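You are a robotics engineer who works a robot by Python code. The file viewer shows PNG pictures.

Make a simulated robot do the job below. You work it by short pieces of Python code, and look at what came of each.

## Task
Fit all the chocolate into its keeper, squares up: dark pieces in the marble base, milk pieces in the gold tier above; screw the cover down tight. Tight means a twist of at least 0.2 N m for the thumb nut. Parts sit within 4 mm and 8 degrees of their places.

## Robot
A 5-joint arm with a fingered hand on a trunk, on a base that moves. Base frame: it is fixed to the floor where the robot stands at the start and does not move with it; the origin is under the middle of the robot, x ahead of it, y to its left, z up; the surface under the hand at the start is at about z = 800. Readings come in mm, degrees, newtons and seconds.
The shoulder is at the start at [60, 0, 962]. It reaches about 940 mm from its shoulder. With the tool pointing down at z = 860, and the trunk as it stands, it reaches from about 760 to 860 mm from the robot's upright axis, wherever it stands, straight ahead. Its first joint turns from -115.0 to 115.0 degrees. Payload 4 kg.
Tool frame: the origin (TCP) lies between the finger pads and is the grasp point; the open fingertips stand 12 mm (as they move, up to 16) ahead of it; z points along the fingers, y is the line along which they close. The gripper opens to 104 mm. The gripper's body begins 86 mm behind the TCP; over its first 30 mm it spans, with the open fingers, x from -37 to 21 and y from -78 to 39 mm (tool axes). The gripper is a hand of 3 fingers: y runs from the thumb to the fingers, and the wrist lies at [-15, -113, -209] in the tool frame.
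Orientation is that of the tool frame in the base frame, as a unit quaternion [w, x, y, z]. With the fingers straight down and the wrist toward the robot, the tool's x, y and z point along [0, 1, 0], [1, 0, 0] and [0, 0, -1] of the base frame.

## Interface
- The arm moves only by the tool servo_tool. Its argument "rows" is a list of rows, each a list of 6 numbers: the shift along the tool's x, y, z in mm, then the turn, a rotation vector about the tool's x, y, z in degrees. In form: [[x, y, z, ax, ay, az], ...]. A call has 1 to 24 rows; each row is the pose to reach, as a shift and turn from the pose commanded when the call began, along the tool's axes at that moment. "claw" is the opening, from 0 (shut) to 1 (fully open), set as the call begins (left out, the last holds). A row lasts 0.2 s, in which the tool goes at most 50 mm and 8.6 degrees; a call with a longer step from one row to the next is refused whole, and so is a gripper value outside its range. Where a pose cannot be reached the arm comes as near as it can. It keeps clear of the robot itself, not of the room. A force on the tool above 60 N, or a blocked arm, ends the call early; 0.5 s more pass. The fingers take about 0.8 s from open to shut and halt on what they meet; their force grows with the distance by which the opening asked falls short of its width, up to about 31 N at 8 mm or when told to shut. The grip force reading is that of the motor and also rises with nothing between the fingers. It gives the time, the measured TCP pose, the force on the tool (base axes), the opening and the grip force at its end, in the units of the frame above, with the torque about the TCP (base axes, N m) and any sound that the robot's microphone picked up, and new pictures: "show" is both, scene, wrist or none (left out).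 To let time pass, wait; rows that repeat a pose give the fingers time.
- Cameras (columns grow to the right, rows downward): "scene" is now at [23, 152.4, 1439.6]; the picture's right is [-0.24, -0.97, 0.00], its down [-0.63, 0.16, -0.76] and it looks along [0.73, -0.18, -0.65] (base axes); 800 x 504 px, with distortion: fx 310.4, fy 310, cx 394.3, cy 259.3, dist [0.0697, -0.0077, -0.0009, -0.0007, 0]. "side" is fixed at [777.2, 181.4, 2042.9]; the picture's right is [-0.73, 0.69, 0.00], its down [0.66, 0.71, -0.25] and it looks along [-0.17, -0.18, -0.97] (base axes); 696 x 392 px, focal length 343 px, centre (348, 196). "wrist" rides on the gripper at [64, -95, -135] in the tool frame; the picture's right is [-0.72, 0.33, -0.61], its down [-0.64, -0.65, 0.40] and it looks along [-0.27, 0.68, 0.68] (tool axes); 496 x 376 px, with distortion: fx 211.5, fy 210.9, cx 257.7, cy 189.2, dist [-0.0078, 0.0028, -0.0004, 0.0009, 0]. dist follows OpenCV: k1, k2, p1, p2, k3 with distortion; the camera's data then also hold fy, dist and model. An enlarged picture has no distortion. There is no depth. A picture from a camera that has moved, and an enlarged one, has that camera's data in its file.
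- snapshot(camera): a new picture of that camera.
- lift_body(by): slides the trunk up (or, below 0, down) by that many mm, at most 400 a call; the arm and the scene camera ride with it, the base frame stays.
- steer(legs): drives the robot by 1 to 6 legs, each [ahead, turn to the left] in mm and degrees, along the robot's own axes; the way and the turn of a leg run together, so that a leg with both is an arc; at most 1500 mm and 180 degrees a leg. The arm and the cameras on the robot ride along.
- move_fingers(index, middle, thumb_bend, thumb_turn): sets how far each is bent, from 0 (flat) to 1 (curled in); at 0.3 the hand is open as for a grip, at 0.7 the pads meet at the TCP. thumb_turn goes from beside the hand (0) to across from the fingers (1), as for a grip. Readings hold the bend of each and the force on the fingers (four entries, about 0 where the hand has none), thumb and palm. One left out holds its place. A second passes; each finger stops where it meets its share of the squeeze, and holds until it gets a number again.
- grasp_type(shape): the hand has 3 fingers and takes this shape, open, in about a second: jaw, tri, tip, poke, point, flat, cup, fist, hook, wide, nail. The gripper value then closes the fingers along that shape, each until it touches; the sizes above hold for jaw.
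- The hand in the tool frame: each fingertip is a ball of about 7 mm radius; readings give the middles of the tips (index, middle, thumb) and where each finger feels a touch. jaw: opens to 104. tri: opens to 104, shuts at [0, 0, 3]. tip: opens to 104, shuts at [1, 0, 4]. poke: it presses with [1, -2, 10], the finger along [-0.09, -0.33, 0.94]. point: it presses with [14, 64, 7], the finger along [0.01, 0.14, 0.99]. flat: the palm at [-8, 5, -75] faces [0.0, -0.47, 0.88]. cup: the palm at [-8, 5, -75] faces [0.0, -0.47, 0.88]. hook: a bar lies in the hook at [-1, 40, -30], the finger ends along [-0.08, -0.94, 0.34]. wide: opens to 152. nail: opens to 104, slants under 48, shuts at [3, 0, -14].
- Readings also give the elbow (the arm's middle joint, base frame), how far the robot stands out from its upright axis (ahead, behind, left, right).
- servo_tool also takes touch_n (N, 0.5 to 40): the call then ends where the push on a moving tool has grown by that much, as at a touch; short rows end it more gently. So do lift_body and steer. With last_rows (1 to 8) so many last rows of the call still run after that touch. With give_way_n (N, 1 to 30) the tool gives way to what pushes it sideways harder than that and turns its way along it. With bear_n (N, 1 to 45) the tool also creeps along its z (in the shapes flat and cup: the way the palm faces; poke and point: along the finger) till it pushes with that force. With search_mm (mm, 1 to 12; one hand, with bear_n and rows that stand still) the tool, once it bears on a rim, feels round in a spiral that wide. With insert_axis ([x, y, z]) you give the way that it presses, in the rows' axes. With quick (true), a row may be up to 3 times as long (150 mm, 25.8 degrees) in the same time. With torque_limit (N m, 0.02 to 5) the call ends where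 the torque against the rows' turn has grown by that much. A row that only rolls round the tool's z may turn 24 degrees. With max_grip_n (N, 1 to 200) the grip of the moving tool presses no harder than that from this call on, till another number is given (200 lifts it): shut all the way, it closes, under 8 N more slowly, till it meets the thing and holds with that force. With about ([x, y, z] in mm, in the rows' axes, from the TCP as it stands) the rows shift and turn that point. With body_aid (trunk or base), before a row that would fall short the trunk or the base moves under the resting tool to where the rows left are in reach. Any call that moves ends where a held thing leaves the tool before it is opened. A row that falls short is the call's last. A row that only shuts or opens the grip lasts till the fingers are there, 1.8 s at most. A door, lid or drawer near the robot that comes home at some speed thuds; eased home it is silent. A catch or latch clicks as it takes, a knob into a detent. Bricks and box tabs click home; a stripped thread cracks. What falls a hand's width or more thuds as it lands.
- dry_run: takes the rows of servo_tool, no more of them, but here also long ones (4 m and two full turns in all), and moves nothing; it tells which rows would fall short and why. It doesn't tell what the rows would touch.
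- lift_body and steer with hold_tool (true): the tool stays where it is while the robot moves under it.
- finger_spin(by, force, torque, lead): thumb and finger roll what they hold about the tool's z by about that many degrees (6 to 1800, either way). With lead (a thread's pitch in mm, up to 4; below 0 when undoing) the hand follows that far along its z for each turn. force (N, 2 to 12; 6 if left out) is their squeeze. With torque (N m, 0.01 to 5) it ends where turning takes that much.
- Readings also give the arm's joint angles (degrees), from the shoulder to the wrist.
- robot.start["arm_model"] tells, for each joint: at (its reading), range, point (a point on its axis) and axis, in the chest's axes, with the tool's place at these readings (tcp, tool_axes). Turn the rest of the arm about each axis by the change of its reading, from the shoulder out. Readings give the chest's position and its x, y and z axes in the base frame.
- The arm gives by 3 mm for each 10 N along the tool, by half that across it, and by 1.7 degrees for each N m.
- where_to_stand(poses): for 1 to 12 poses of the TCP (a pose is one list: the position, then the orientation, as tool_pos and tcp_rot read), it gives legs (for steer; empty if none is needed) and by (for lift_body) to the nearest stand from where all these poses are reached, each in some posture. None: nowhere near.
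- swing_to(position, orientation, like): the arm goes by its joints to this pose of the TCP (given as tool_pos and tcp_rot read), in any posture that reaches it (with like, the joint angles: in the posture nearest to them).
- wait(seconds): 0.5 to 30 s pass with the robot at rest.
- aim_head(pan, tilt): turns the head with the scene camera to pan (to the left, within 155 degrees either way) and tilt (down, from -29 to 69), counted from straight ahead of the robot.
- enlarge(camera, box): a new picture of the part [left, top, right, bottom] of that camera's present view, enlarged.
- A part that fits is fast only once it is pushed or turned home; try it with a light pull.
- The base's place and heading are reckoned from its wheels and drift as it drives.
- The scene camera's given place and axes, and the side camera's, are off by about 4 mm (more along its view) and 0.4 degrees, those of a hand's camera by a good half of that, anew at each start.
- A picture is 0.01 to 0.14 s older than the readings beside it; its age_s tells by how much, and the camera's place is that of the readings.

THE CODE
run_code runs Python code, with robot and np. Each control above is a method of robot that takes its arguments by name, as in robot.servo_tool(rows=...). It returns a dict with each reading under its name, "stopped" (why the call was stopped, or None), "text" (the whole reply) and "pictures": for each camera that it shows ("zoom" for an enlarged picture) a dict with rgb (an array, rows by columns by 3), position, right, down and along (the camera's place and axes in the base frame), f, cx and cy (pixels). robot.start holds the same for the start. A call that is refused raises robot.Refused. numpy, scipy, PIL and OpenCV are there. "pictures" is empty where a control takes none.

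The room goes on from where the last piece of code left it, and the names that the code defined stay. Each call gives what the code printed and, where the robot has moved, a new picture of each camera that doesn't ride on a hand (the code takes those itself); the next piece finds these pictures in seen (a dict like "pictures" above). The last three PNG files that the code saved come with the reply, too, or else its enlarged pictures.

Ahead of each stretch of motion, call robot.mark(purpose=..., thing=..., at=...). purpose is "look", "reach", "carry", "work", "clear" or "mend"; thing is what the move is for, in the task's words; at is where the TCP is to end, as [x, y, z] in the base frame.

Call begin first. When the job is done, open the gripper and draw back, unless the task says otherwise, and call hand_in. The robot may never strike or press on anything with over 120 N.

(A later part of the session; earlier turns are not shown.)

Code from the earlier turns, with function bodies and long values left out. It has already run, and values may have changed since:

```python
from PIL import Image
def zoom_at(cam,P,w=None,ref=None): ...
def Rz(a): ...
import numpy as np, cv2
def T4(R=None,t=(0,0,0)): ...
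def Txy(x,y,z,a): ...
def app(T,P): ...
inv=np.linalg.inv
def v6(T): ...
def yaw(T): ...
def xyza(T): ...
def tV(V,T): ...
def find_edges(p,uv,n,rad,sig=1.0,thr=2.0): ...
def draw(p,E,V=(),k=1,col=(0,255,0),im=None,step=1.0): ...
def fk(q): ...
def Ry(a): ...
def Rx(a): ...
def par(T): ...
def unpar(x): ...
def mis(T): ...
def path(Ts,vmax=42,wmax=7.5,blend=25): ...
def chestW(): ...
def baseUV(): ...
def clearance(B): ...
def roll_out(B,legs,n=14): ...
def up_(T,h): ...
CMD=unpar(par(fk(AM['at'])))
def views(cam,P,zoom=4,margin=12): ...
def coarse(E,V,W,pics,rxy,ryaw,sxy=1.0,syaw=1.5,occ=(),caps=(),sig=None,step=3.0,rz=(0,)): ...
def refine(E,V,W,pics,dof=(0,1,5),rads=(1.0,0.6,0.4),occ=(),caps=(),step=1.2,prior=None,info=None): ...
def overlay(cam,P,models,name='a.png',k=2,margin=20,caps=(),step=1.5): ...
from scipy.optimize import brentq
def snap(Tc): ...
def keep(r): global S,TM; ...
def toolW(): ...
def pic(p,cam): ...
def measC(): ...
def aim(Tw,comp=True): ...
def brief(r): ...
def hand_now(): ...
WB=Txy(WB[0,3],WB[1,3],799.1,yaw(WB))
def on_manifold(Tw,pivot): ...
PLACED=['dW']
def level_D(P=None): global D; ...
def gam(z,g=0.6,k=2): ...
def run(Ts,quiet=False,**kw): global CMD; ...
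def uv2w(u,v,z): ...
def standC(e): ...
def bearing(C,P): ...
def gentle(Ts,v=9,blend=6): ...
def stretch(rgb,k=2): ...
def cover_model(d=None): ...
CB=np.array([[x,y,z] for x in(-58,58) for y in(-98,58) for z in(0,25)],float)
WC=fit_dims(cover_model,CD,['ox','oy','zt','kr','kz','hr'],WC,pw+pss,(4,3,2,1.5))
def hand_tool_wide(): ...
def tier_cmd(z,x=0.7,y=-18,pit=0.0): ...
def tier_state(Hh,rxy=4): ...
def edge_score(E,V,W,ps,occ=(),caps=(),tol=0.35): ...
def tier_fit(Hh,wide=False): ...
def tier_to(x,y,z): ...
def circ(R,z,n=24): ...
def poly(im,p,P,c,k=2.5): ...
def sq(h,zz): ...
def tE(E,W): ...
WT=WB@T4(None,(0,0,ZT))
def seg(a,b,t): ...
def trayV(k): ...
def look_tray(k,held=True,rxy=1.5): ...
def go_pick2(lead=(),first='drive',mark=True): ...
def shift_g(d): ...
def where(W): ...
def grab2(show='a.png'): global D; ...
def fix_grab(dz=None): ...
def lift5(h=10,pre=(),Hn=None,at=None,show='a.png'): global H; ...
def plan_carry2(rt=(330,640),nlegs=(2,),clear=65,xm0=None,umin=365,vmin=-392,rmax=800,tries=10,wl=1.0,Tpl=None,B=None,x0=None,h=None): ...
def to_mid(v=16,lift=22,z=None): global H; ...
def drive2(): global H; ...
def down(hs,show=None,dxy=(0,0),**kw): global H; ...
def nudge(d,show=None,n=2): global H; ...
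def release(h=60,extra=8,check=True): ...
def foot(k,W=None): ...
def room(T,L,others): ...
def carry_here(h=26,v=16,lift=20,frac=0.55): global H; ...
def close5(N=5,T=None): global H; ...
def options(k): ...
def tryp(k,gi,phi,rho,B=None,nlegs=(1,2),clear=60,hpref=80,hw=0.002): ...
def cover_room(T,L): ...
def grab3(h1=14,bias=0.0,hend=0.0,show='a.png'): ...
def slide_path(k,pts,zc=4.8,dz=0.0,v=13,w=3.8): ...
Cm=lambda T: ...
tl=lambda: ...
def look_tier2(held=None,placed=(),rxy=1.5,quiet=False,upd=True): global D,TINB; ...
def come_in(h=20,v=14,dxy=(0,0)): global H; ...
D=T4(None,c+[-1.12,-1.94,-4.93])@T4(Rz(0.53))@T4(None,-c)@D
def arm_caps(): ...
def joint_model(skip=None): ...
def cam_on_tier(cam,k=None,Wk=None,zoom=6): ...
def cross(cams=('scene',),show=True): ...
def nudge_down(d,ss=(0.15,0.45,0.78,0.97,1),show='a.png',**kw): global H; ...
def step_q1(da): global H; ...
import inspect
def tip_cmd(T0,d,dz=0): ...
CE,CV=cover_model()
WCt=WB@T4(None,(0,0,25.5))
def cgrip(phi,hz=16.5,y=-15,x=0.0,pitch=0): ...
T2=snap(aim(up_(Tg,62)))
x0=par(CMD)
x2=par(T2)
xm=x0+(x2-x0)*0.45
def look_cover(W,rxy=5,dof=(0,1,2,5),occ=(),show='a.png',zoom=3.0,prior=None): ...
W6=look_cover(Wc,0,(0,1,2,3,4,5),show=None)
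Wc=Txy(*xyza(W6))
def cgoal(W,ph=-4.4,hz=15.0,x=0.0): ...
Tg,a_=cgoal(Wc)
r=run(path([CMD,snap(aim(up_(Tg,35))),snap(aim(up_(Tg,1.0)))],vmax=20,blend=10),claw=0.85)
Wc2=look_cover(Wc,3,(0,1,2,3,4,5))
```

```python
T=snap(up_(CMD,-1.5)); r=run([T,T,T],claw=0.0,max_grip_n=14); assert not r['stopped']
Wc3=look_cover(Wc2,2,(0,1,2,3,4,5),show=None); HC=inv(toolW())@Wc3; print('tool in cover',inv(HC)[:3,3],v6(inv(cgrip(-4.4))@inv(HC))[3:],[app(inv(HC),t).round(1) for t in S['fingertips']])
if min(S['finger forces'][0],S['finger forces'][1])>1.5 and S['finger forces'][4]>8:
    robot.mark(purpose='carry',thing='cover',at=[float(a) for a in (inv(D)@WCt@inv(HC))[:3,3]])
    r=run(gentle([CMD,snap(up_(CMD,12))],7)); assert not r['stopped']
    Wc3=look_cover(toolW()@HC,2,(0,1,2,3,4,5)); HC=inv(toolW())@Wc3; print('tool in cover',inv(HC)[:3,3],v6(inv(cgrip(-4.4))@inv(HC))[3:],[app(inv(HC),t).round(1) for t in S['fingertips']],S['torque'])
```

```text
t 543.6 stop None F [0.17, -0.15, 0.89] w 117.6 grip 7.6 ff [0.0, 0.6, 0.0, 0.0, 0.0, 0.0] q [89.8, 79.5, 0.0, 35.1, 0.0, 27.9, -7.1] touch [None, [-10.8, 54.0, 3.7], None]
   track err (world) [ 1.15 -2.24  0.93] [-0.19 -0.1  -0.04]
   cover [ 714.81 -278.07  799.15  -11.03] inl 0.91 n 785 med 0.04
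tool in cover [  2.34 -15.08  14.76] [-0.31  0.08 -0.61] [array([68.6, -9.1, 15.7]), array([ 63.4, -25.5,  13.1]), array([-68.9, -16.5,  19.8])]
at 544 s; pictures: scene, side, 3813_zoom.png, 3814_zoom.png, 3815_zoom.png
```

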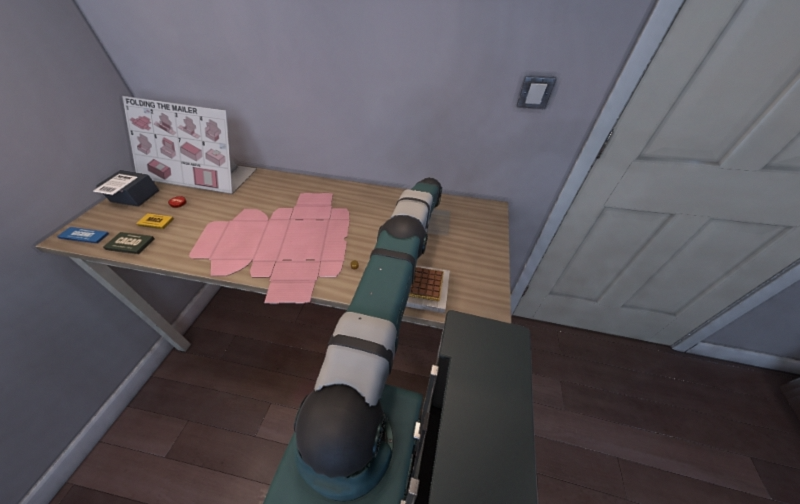

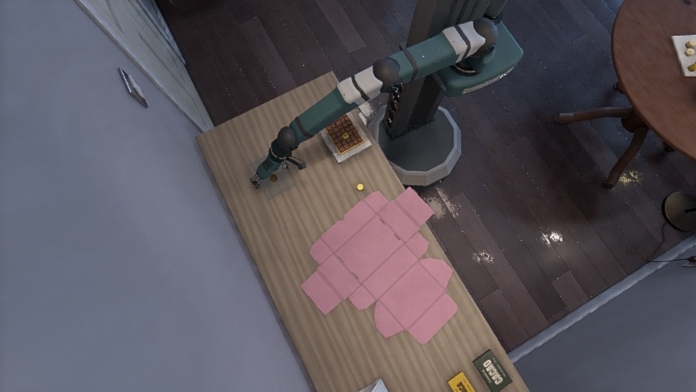

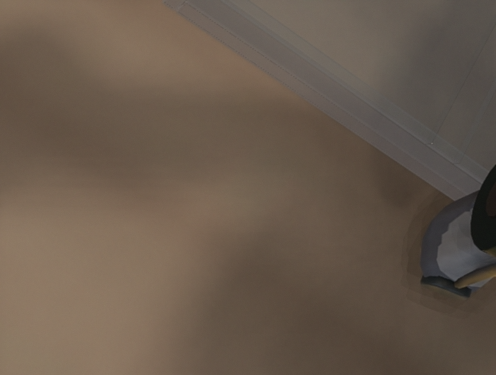

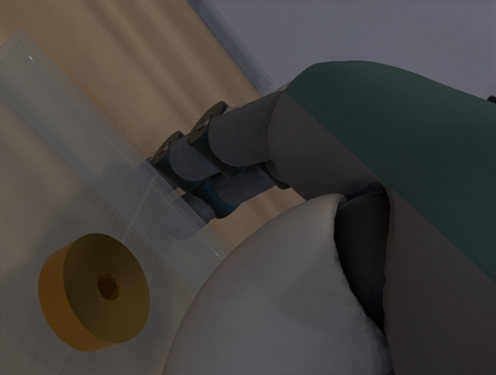

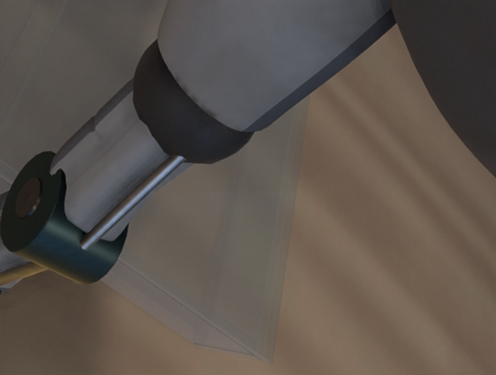

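```python
r=run([CMD,CMD,CMD]); assert not r['stopped']
Wc3=look_cover(Wc3,4,(0,1,2,3,4,5)); HC=inv(toolW())@Wc3; print('tool in cover',inv(HC)[:3,3],v6(inv(cgrip(-4.4))@inv(HC))[3:],[app(inv(HC),t).round(1) for t in S['fingertips']])
```

```text
t 544.5 stop None F [-0.49, -0.23, 2.07] w 111.0 grip 14.2 ff [14.2, 6.2, 0.0, 0.0, 19.8, 0.0] q [89.8, 79.4, 0.0, 35.2, 0.0, 28.0, -7.1] touch [[7.1, 55.3, -9.3], [-11.4, 56.5, 4.4], [0.4, -59.3, -9.4]]
   track err (world) [ 2.21 -2.58  1.05] [-0.29 -0.08  0.09]
   cover [ 717.53 -278.69  798.03  -11.35] inl 0.87 n 752 med 0.03
tool in cover [  0.63 -15.18  16.13] [-0.37  0.22 -0.8 ] [array([63.9, -8.2, 15.4]), array([ 62.4, -25.3,  12.6]), array([-64.7, -15.5,  17.4])]
at 545 s; pictures: scene, side, a.png
```

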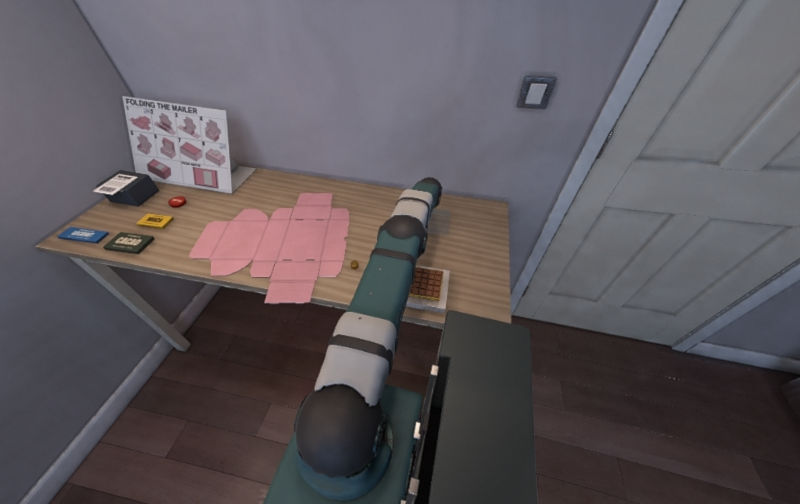

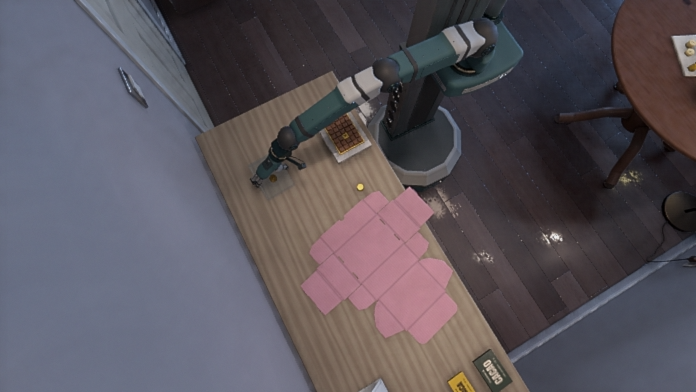

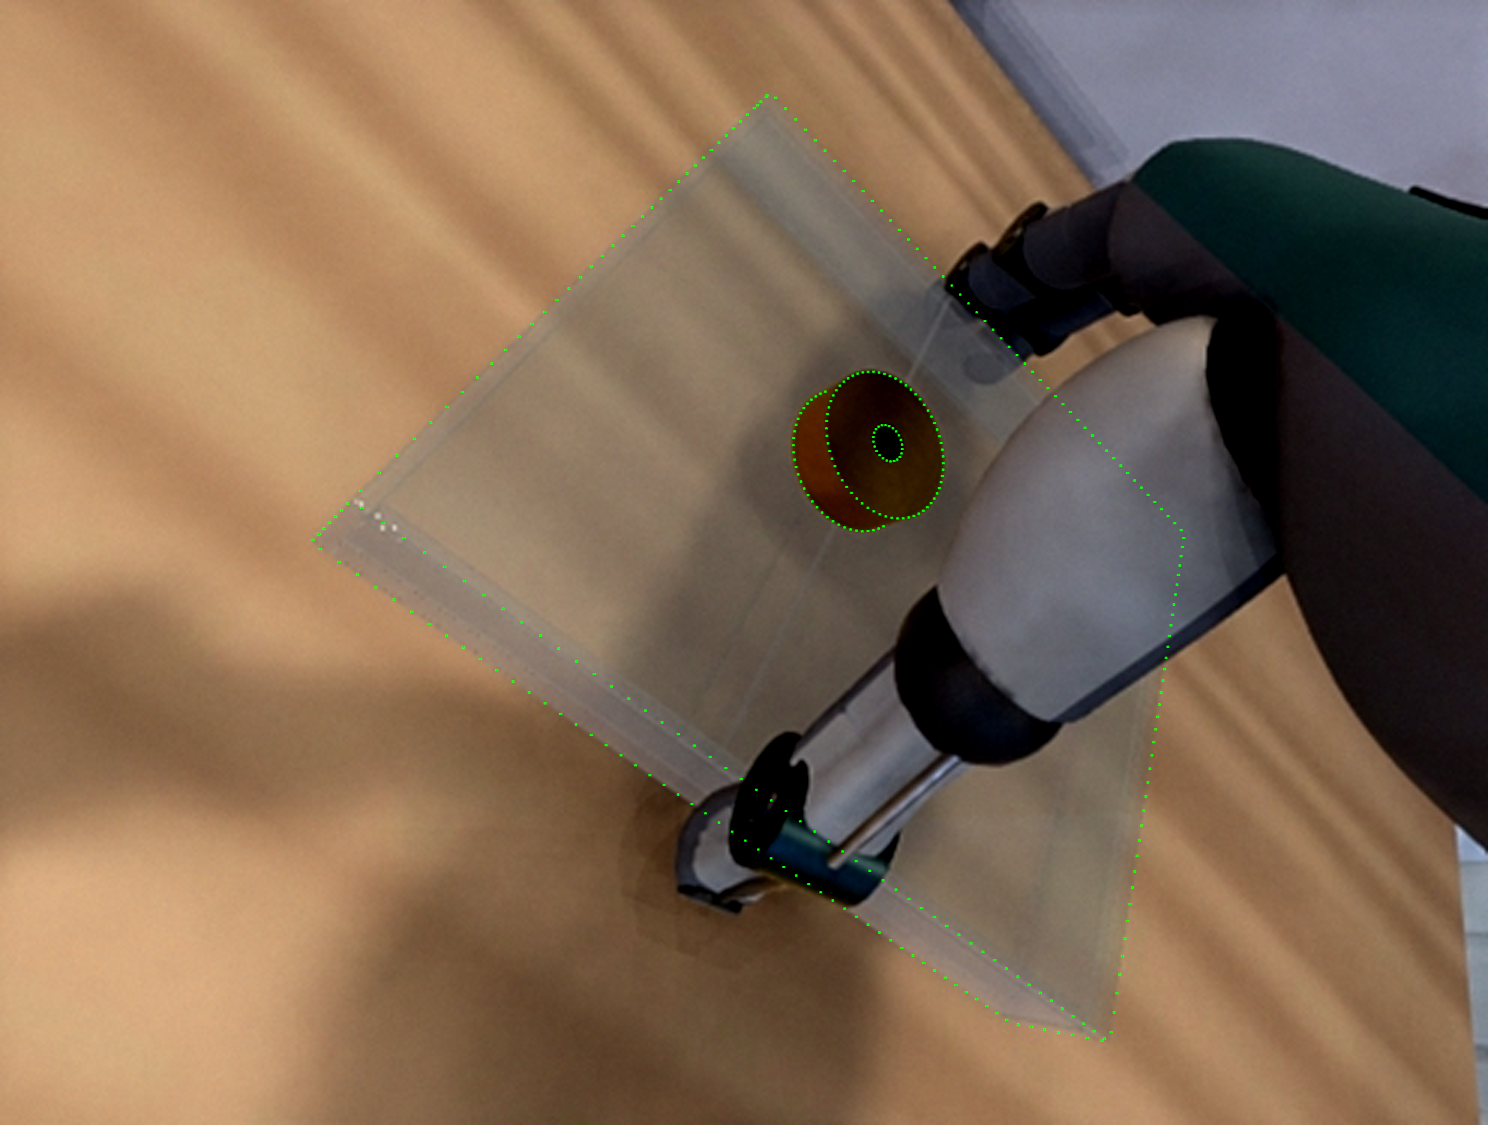

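```python
robot.mark(purpose='carry',thing='cover',at=[float(a) for a in (inv(D)@WCt@inv(HC))[:3,3]])
r=run(gentle([CMD,snap(up_(CMD,13))],7)); assert not r['stopped']
Wc3=look_cover(toolW()@HC,3,(0,1,2,3,4,5)); HC=inv(toolW())@Wc3; print('tool in cover',inv(HC)[:3,3],v6(inv(cgrip(-4.4))@inv(HC))[3:],[app(inv(HC),t).round(1) for t in S['fingertips']],S['torque'])
print('tilt',v6(inv(T4(Rz(yaw(Wc3))))@T4(Wc3[:3,:3]))[3:5]); print('lean needed',on_manifold(WCt@inv(HC),WCt[:3,3])[1])
```

```text
t 545.6 stop None F [-0.1, 0.4, -1.0] w 111.0 grip 14.2 ff [14.3, 7.0, 0.1, 0.0, 21.8, 0.0] q [89.8, 77.9, 0.0, 36.3, 0.0, 28.5, -7.1] touch [[7.3, 56.7, -7.7], [-11.3, 56.6, 3.6], [1.3, -58.5, -8.7]]
   track err (world) [ 1.23 -2.71 -0.53] [-0.03 -0.09  0.08]
   cover [ 716.97 -279.44  808.29  -11.34] inl 0.85 n 660 med 0.02
tool in cover [  0.13 -15.27  16.44] [-0.44  2.67 -0.78] [array([63.4, -8.3, 16.1]), array([ 61.9, -25.2,  12.6]), array([-64.2, -14.7,  16.3])] [0.02, 0.01, -0.01]
tilt [-2.53  0.31]
lean needed -3.2722417087300575
at 546 s; pictures: scene, side, a.png
```

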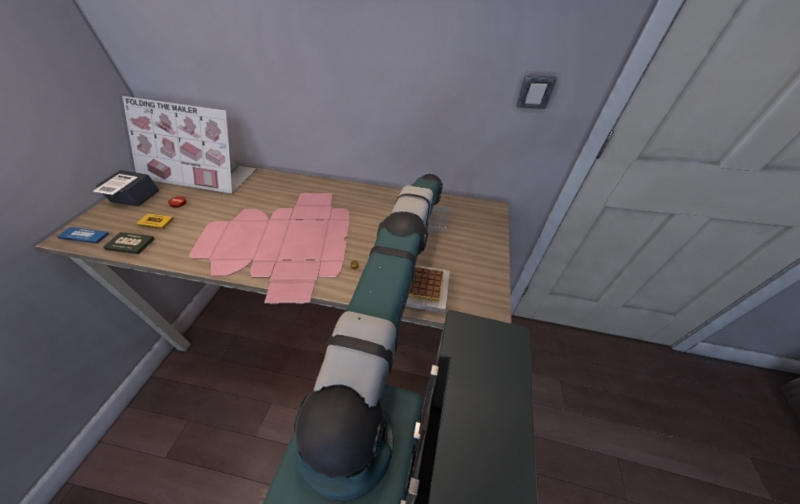

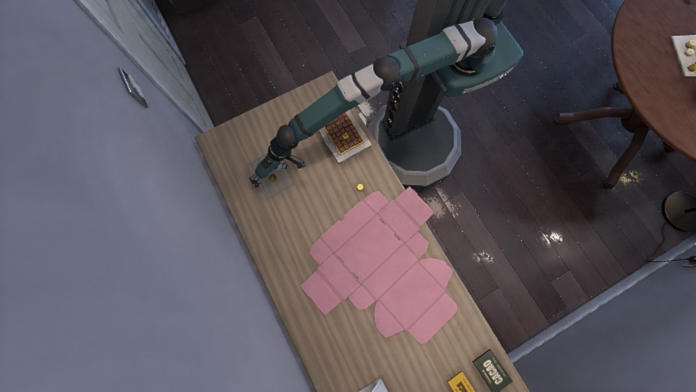

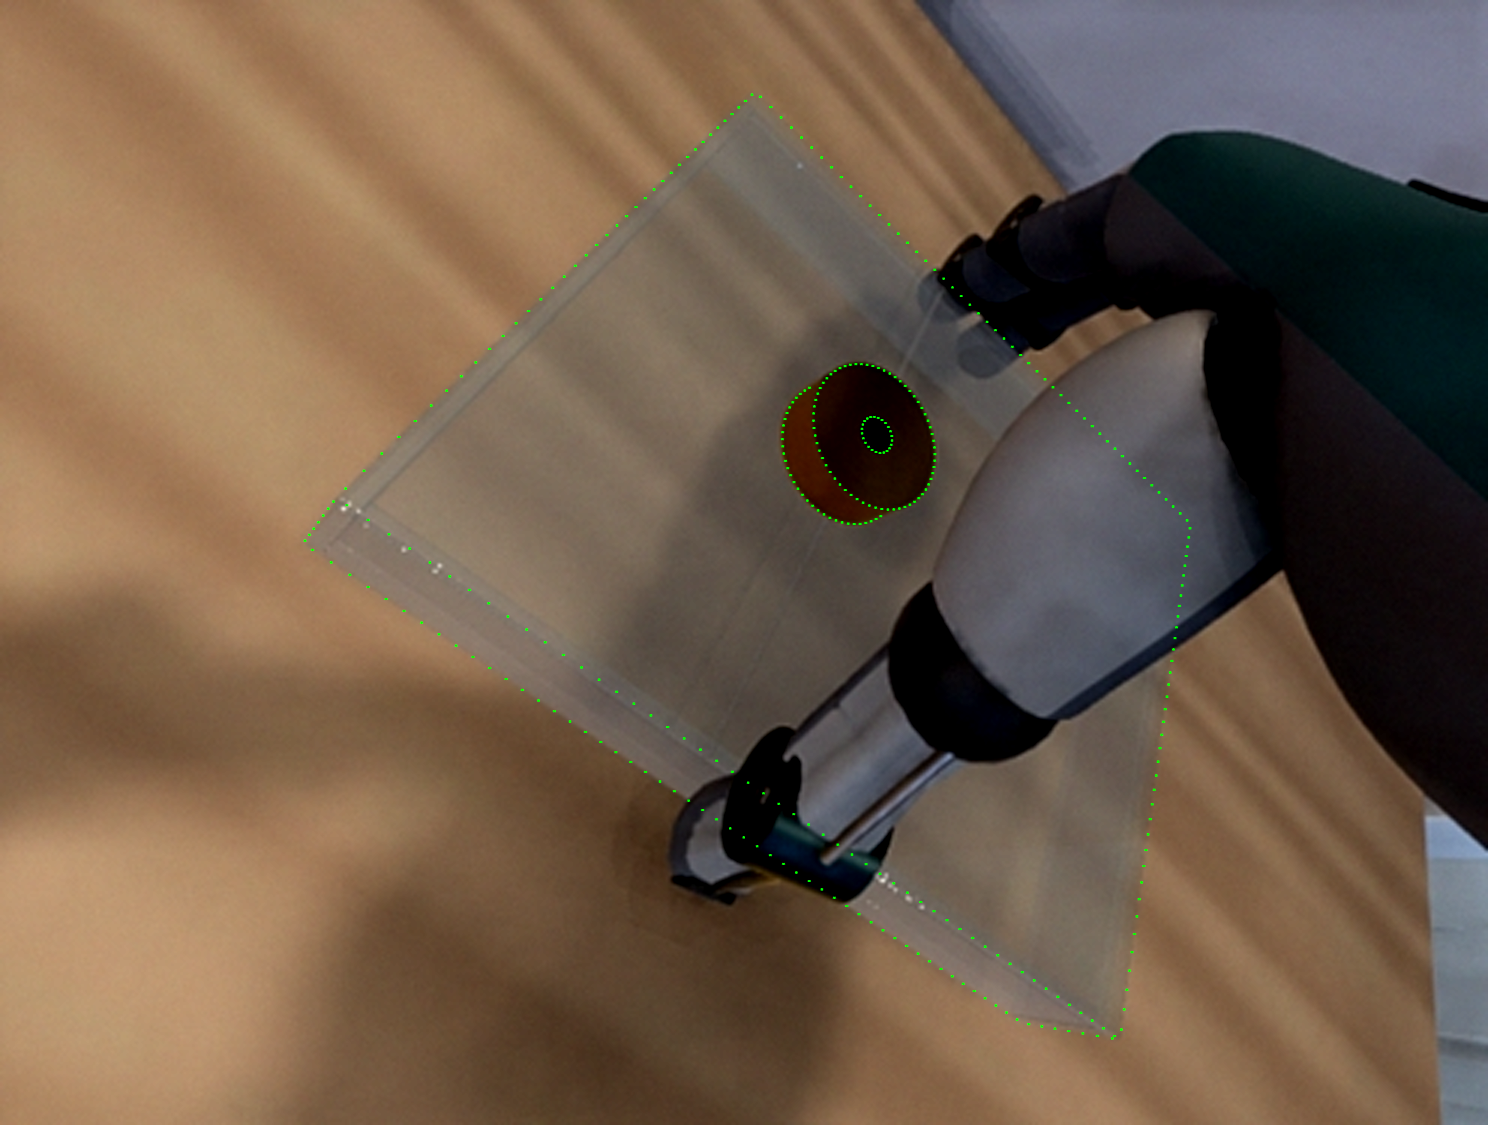

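```python
Tw=WB@T4(None,(0,30,86))@inv(HC); 
def level_cmd(p,Hc=None):
    """cover level, knob axis at p (world); the yaw follows from the arm"""
    Hc=HC if Hc is None else Hc; F=lambda a:Txy(p[0],p[1],p[2],a)@inv(Hc); a=brentq(lambda a:mis(aim(F(a))),yaw(WB)-30,yaw(WB)+30); return snap(aim(F(a))),a-yaw(WB)
T2,da=level_cmd(app(WB,[0,30,86])); print(da); x0=par(CMD); x2=par(T2)
x1=x0+(x2-x0)*0.07; x1[2]=x0[2]+28; xm=x0+(x2-x0)*0.48; xm[2]=x2[2]+3
Ts=gentle([CMD,unpar(x1),unpar(xm),T2],26,blend=50); off=T4(None,measC()[:3,3]-CMD[:3,3]); print(len(Ts))
for T in Ts:
    Wk=inv(WB)@chestW()@off@T@HC; P=app(Wk,CB); 
    if P[:,0].min()<85: assert P[:,2].min()>78,P
r=run(Ts); assert not r['stopped']
Wc3=look_cover(toolW()@HC,3,(0,1,2,3,4,5),show=None); HC=inv(toolW())@Wc3; print('tool in cover',inv(HC)[:3,3],v6(inv(cgrip(-4.4))@inv(HC))[3:],S['torque'])
Image.fromarray(gam(robot.snapshot(camera='wrist')['pictures']['wrist'],0.75,3)).save('a.png')
```

```text
-1.22740352543053
16
  t 549.1 stop None F [-1.0, -0.3, -1.8] w 110.8 grip 14.1 ff [13.0, 6.8, 0.0, 0.0, 20.0, 0.0] q [89.5, 23.0, 0.0, 129.9, 0.0, -10.5, -3.6] touch [[7.3, 55.7, -6.6], [-11.1, 55.8, 3.4], [0.7, -58.6, -8.1]]
   track err (world) [ 1.41 -2.63  0.36] [-0.04 -0.49 -0.43]
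   cover [ 415.08 -187.45  884.67  -13.4 ] inl 0.71 n 638 med 0.03
tool in cover [  0.98 -15.    17.08] [ 0.06  5.4  -0.42] [-0.01, -0.02, 0.0]
at 549 s; pictures: scene, side, a.png
```

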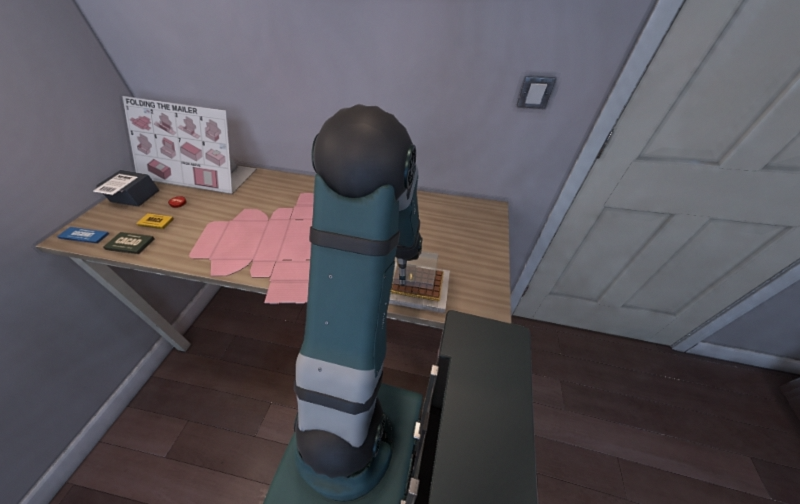

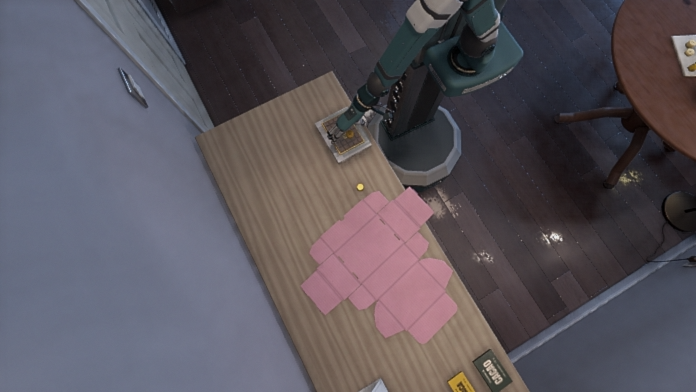

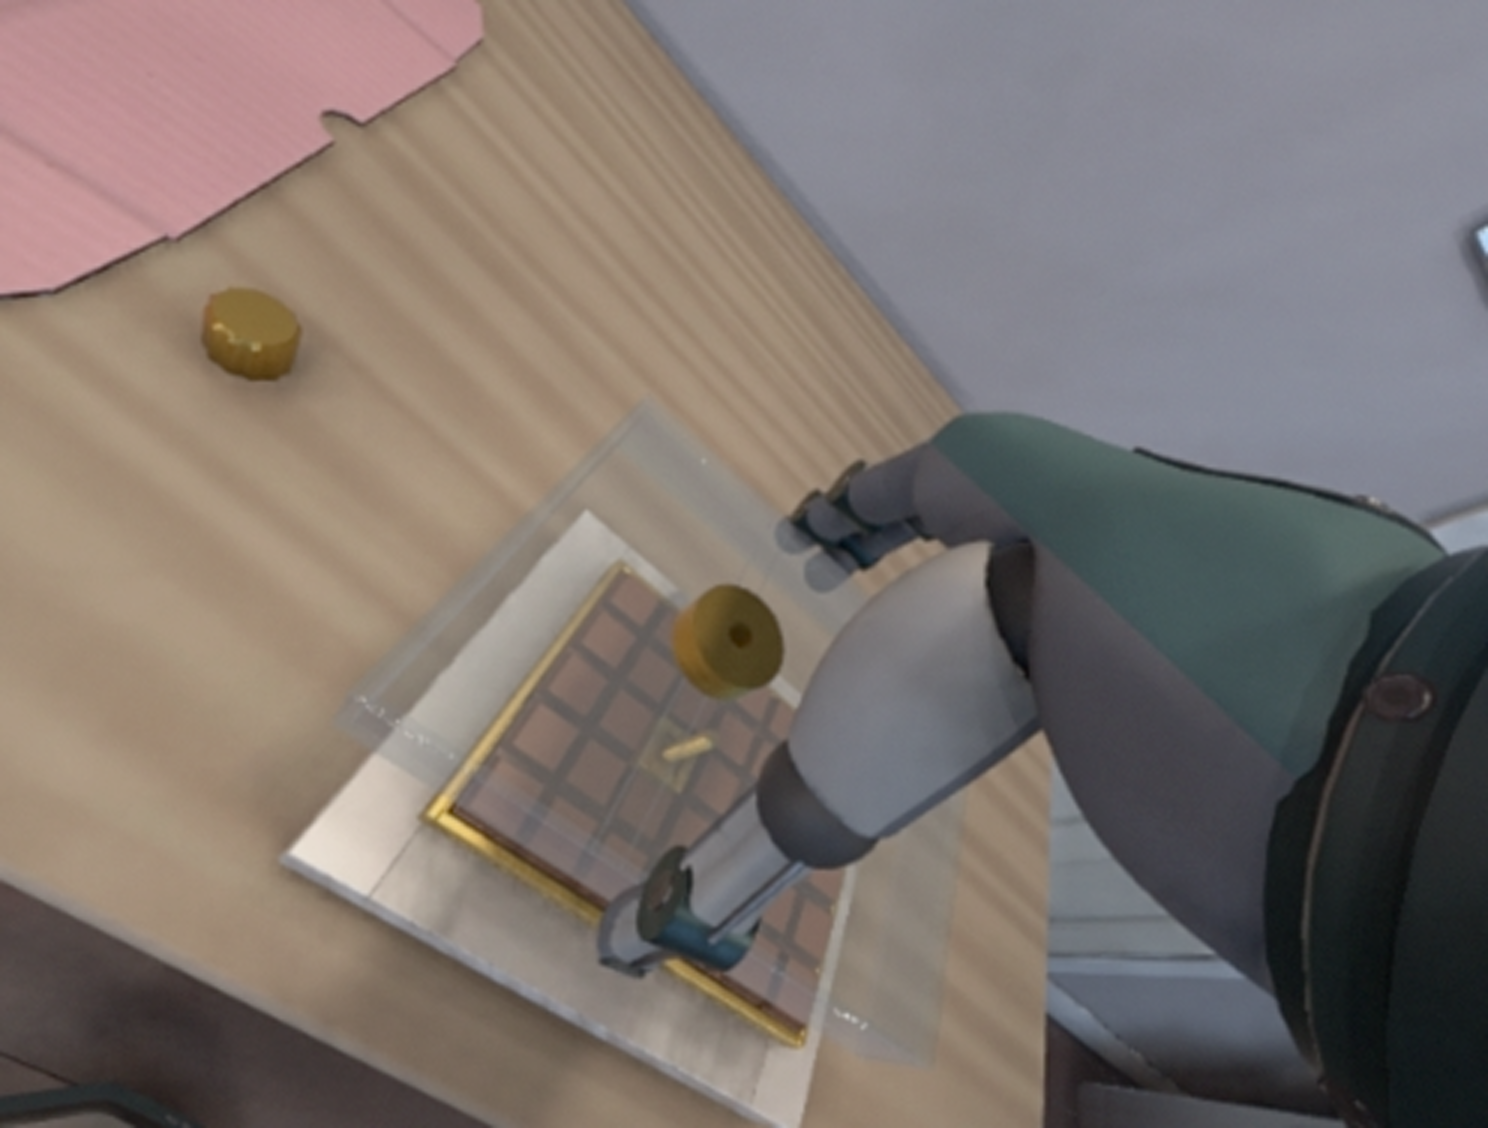

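```python
def cover_state(dtilt=(0,),show=None,zoom=3.0):
    global HC
    W0=toolW()@HC; p0,ps=views('wrist',app(W0,CB),zoom); caps=hand_now(); res=[]; c=T4(None,(0,-20,15))
    for d in dtilt:
        inf={}; W=refine(CE,CV,W0@c@T4(Rx(-d))@inv(c),ps,(0,1,2,3,4,5),(1.2,.8,.5,.4),(),caps,step=1.0,info=inf); res.append((inf['inl'],W,inf))
    res.sort(key=lambda t:-t[0])
    for inl,W,inf in res: Hn=inv(toolW())@W; print('   t %.1f tool in cover'%S['time_s'],inv(Hn)[:3,3],v6(inv(cgrip(-4.4))@inv(Hn))[3:],'inl %.2f n %d'%(inl,inf['n']))
    HC=inv(toolW())@res[0][1]
    if show: cshow(show)
def cshow(name='a.png',extra=()):
    W=toolW()@HC; Ej,Vj=joint_model(None); p=pic(zoom_at('wrist',app(inv(D)@W,[0,-12,5]),290),'wrist'); im=gam(p,0.8,3).copy()
    draw(p,tE(CE,W),tV(CV,W),3,(255,255,0),im,3); draw(p,tE(Ej,WT),tV(Vj,WT),3,(0,255,0),im,3); Image.fromarray(im).save(name)
cover_state((-1,0,1,2))
look_tier2(None,PLACED,rxy=5); cshow(); print(v6(inv(WB)@toolW()@HC),on_manifold(WCt@inv(HC),WCt[:3,3])[1])
```

```text
t 549.1 tool in cover [  0.89 -14.99  17.34] [-0.56  5.3  -0.39] inl 0.80 n 645
   t 549.1 tool in cover [  0.89 -14.99  17.34] [-0.56  5.3  -0.39] inl 0.80 n 639
   t 549.1 tool in cover [  0.89 -14.99  17.34] [-0.56  5.3  -0.39] inl 0.80 n 641
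   t 549.1 tool in cover [  1.01 -15.01  17.  ] [ 0.33  5.51 -0.48] inl 0.67 n 635
   tier seen off by [-0.    1.92  0.45  0.14] tilt [0.35 0.36] q 1.56 score 0.88/0.88 (1) inl 0.79 n 861 alone-joint [ 0.02  0.    0.04 -0.1 ]
[-0.86 27.37 84.72 -3.39 -0.26 -0.5 ] -5.887043070031514
at 549 s; pictures: a.png
```

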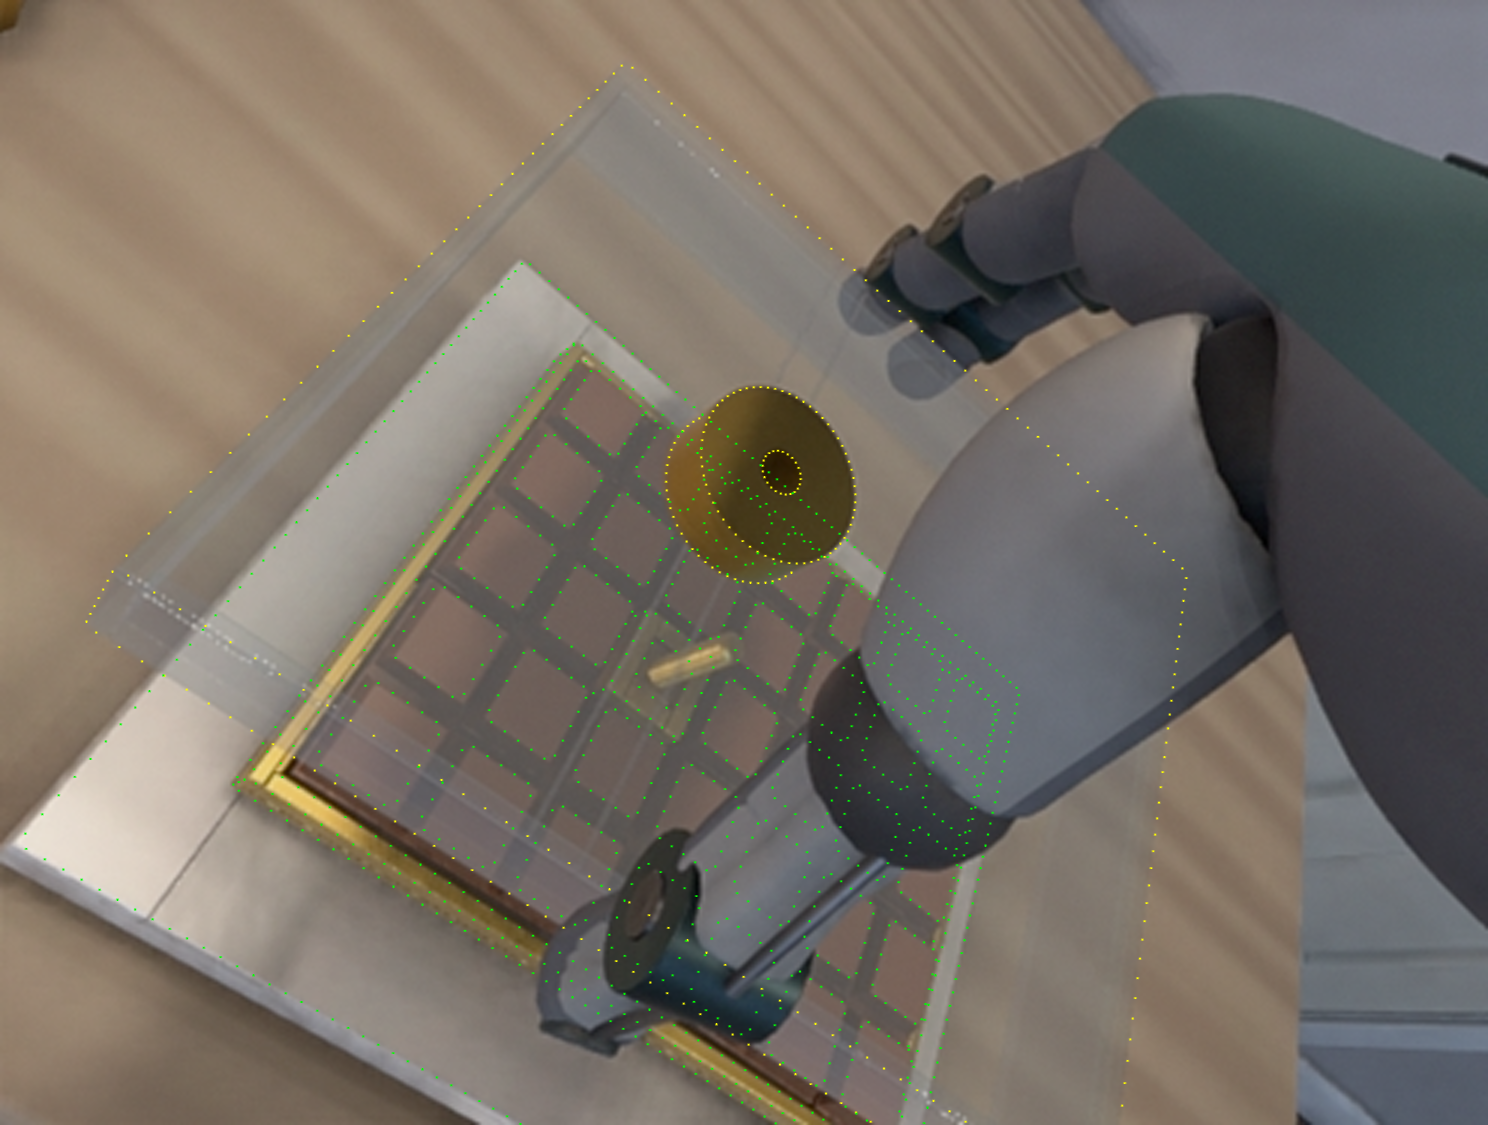

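```python
T2,da=level_cmd(app(WB,[0,80,86])); print(da)
r=run(gentle([CMD,T2],20)); assert not r['stopped']
cover_state((0,1)); print(on_manifold(WCt@inv(HC),WCt[:3,3])[1])
```

```text
0.816791027892398
  t 550.4 stop None F [0.1, 0.3, -1.3] w 110.5 grip 14.2 ff [13.8, 6.7, 0.0, 0.1, 20.5, 0.0] q [83.7, 23.2, 0.0, 129.7, 0.0, -10.2, 2.1] touch [[7.5, 56.0, -6.5], [-11.2, 54.9, 3.0], [2.2, -58.6, -7.8]]
   track err (world) [-0.62 -3.18  0.39] [-0.11 -0.44 -0.32]
   t 550.4 tool in cover [  1.   -14.89  17.54] [-0.65  6.32 -0.33] inl 0.73 n 641
   t 550.4 tool in cover [  0.89 -14.96  17.72] [ 0.02  5.63 -0.34] inl 0.70 n 637
-6.7628971277155765
at 550 s; pictures: scene, side, 3866_zoom.png, 3867_zoom.png, 3868_zoom.png
```

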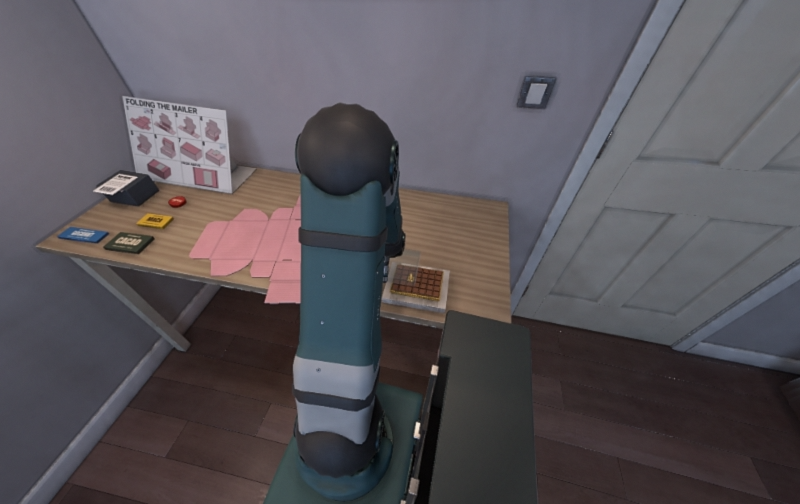

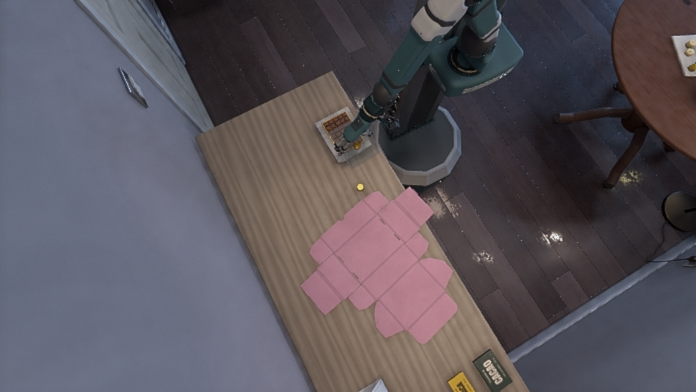

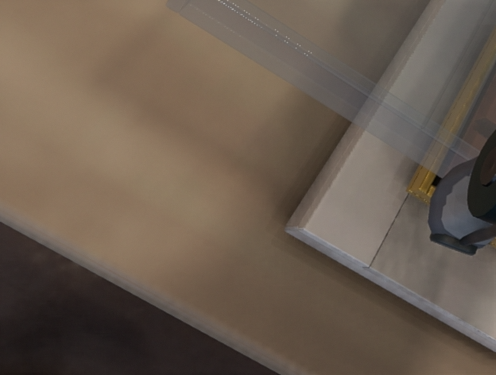

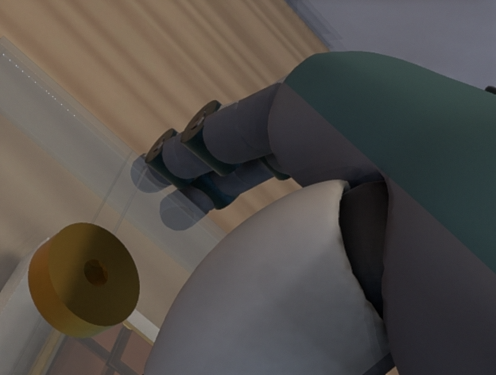

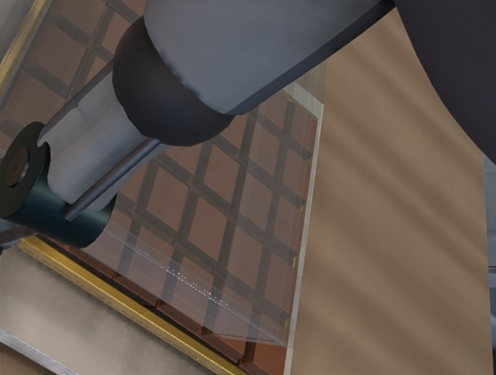

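```python
def cover_state(dt=(-0.6,0,0.6),dp=(-0.5,0,0.5),show=None,zoom=3.0,top=3):
    global HC
    W0=toolW()@HC; p0,ps=views('wrist',app(W0,CB),zoom); caps=hand_now(); res=[]; c=T4(None,(0,0,28))
    for d in dt:
      for e in dp:
        inf={}; W=refine(CE,CV,W0@c@T4(Rx(-d)@Ry(e))@inv(c),ps,(0,1,2,3,4,5),(.8,.5,.4,.4),(),caps,step=1.3,info=inf); res.append((inf['inl'],W,inf))
    res.sort(key=lambda t:-t[0])
    for inl,W,inf in res[:top]: Hn=inv(toolW())@W; print('   t %.1f tool in cover'%S['time_s'],inv(Hn)[:3,3],v6(inv(cgrip(-4.4))@inv(Hn))[3:],'inl %.2f n %d'%(inl,inf['n']))
    HC=inv(toolW())@res[0][1]
    if show: cshow(show)
cover_state(top=9,show='a.png')
z=pic(zoom_at('scene',app(inv(D)@toolW()@HC,[0,-50,10]),50),'scene'); im=gam(z,0.7,1.6).copy(); Image.fromarray(im).save('b.png')
```

```text
t 550.4 tool in cover [  0.98 -14.91  17.69] [-0.82  6.26 -0.28] inl 0.80 n 523
   t 550.4 tool in cover [  1.   -14.91  17.59] [-0.69  6.29 -0.3 ] inl 0.78 n 522
   t 550.4 tool in cover [  1.   -14.91  17.6 ] [-0.69  6.27 -0.3 ] inl 0.78 n 520
   t 550.4 tool in cover [  1.01 -14.91  17.59] [-0.68  6.29 -0.31] inl 0.77 n 522
   t 550.4 tool in cover [  1.01 -14.91  17.57] [-0.66  6.31 -0.31] inl 0.76 n 521
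   t 550.4 tool in cover [  1.01 -14.91  17.56] [-0.63  6.33 -0.32] inl 0.74 n 520
   t 550.4 tool in cover [  1.02 -14.9   17.52] [-0.61  6.41 -0.35] inl 0.72 n 522
   t 550.4 tool in cover [  0.92 -14.96  17.97] [-0.72  5.72 -0.22] inl 0.68 n 519
   t 550.4 tool in cover [  0.87 -14.96  17.75] [ 0.06  5.7  -0.37] inl 0.68 n 517
at 550 s; pictures: a.png, b.png
```

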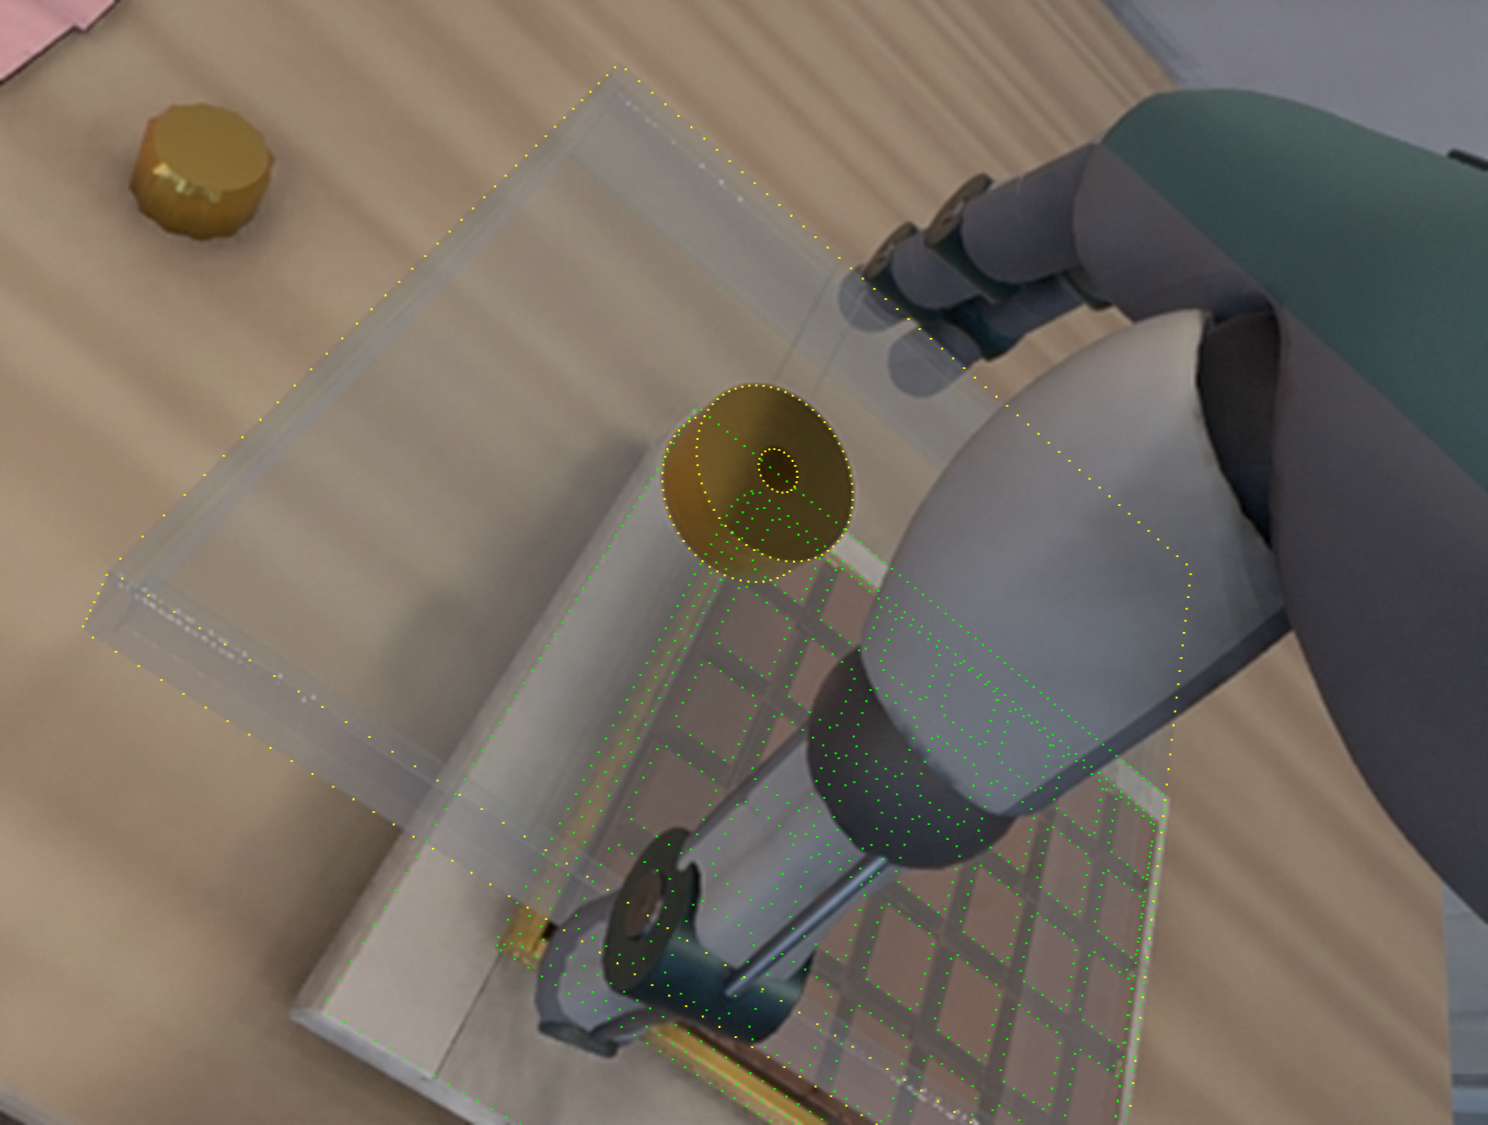

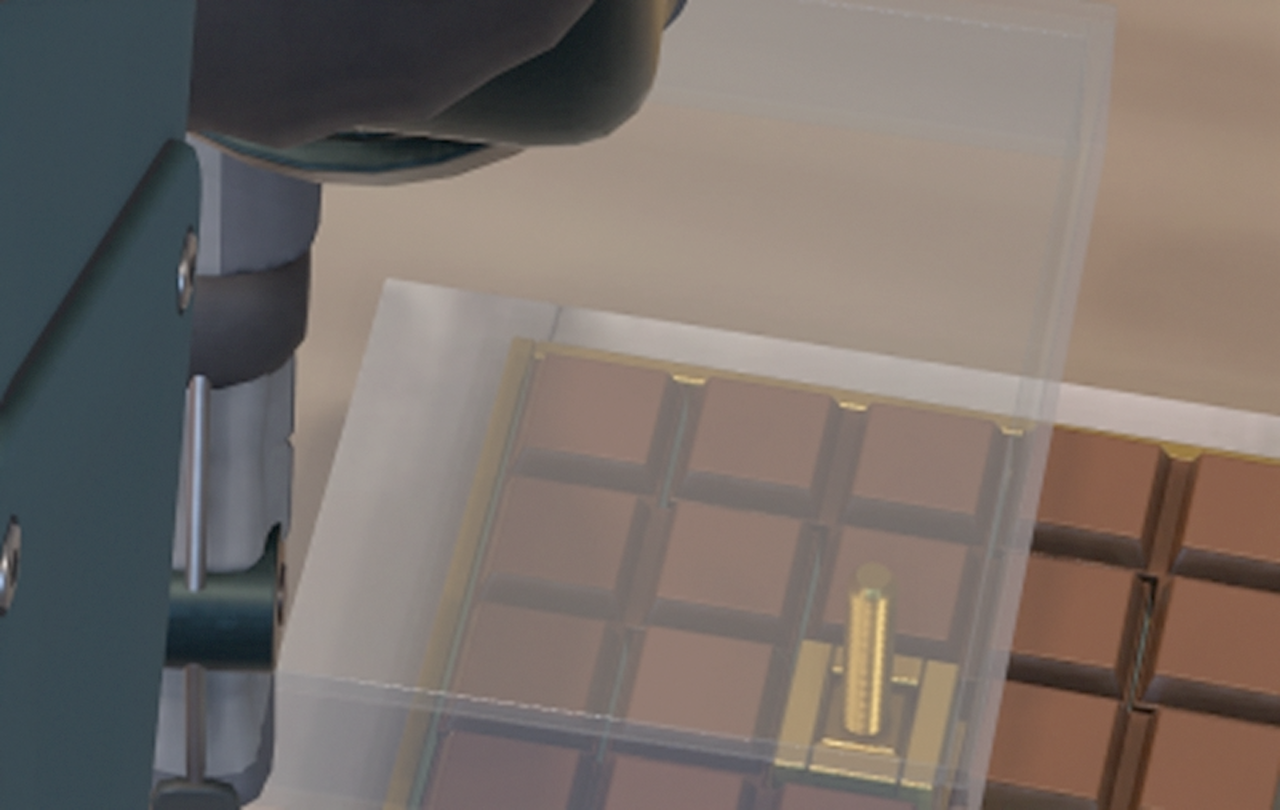

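```python
c_=T4(None,(0,-15,17))
def HCf(dt): return HC@c_@T4(Rx(-0.75*dt))@inv(c_)
B=baseUV(); OFFc=inv(measC())@CMD
def lean_at(C,Hc):
    F=lambda a:WCt@T4(Rx(a))@inv(Hc); return brentq(lambda a:mis(inv(C)@F(a)@OFFc),-25,25)
print('now',lean_at(chestW(),HC))
for d in (90,100,110,120):
    P=roll_out(B,np.array([[-d,0.]])); print(d,P[-1].round(0),'clear %.0f'%clearance(P).min(),[round(lean_at(standC(P[-1]),HCf(t)),2) for t in (0,4.5,5.3,6.5)],np.round(bearing(standC(P[-1]),WB[:3,3]),1),np.round(bearing(standC(P[-1]),uv2w(496,87,800)),1))
```

```text
now -6.74562007291213
90 [ -37. -243.   88.] clear 131 [0.78, -2.51, -3.09, -3.97] [  8.7 490.3] [ 26.9 595.2]
100 [ -37. -253.   88.] clear 129 [1.59, -1.7, -2.29, -3.16] [  9.8 492.3] [ 27.8 600.2]
110 [ -38. -262.   88.] clear 127 [2.4, -0.89, -1.48, -2.36] [ 11.  494.5] [ 28.6 605.2]
120 [ -38. -272.   88.] clear 126 [3.21, -0.09, -0.67, -1.55] [ 12.1 496.8] [ 29.4 610.4]
at 550 s; pictures: none, as the robot has not moved
```

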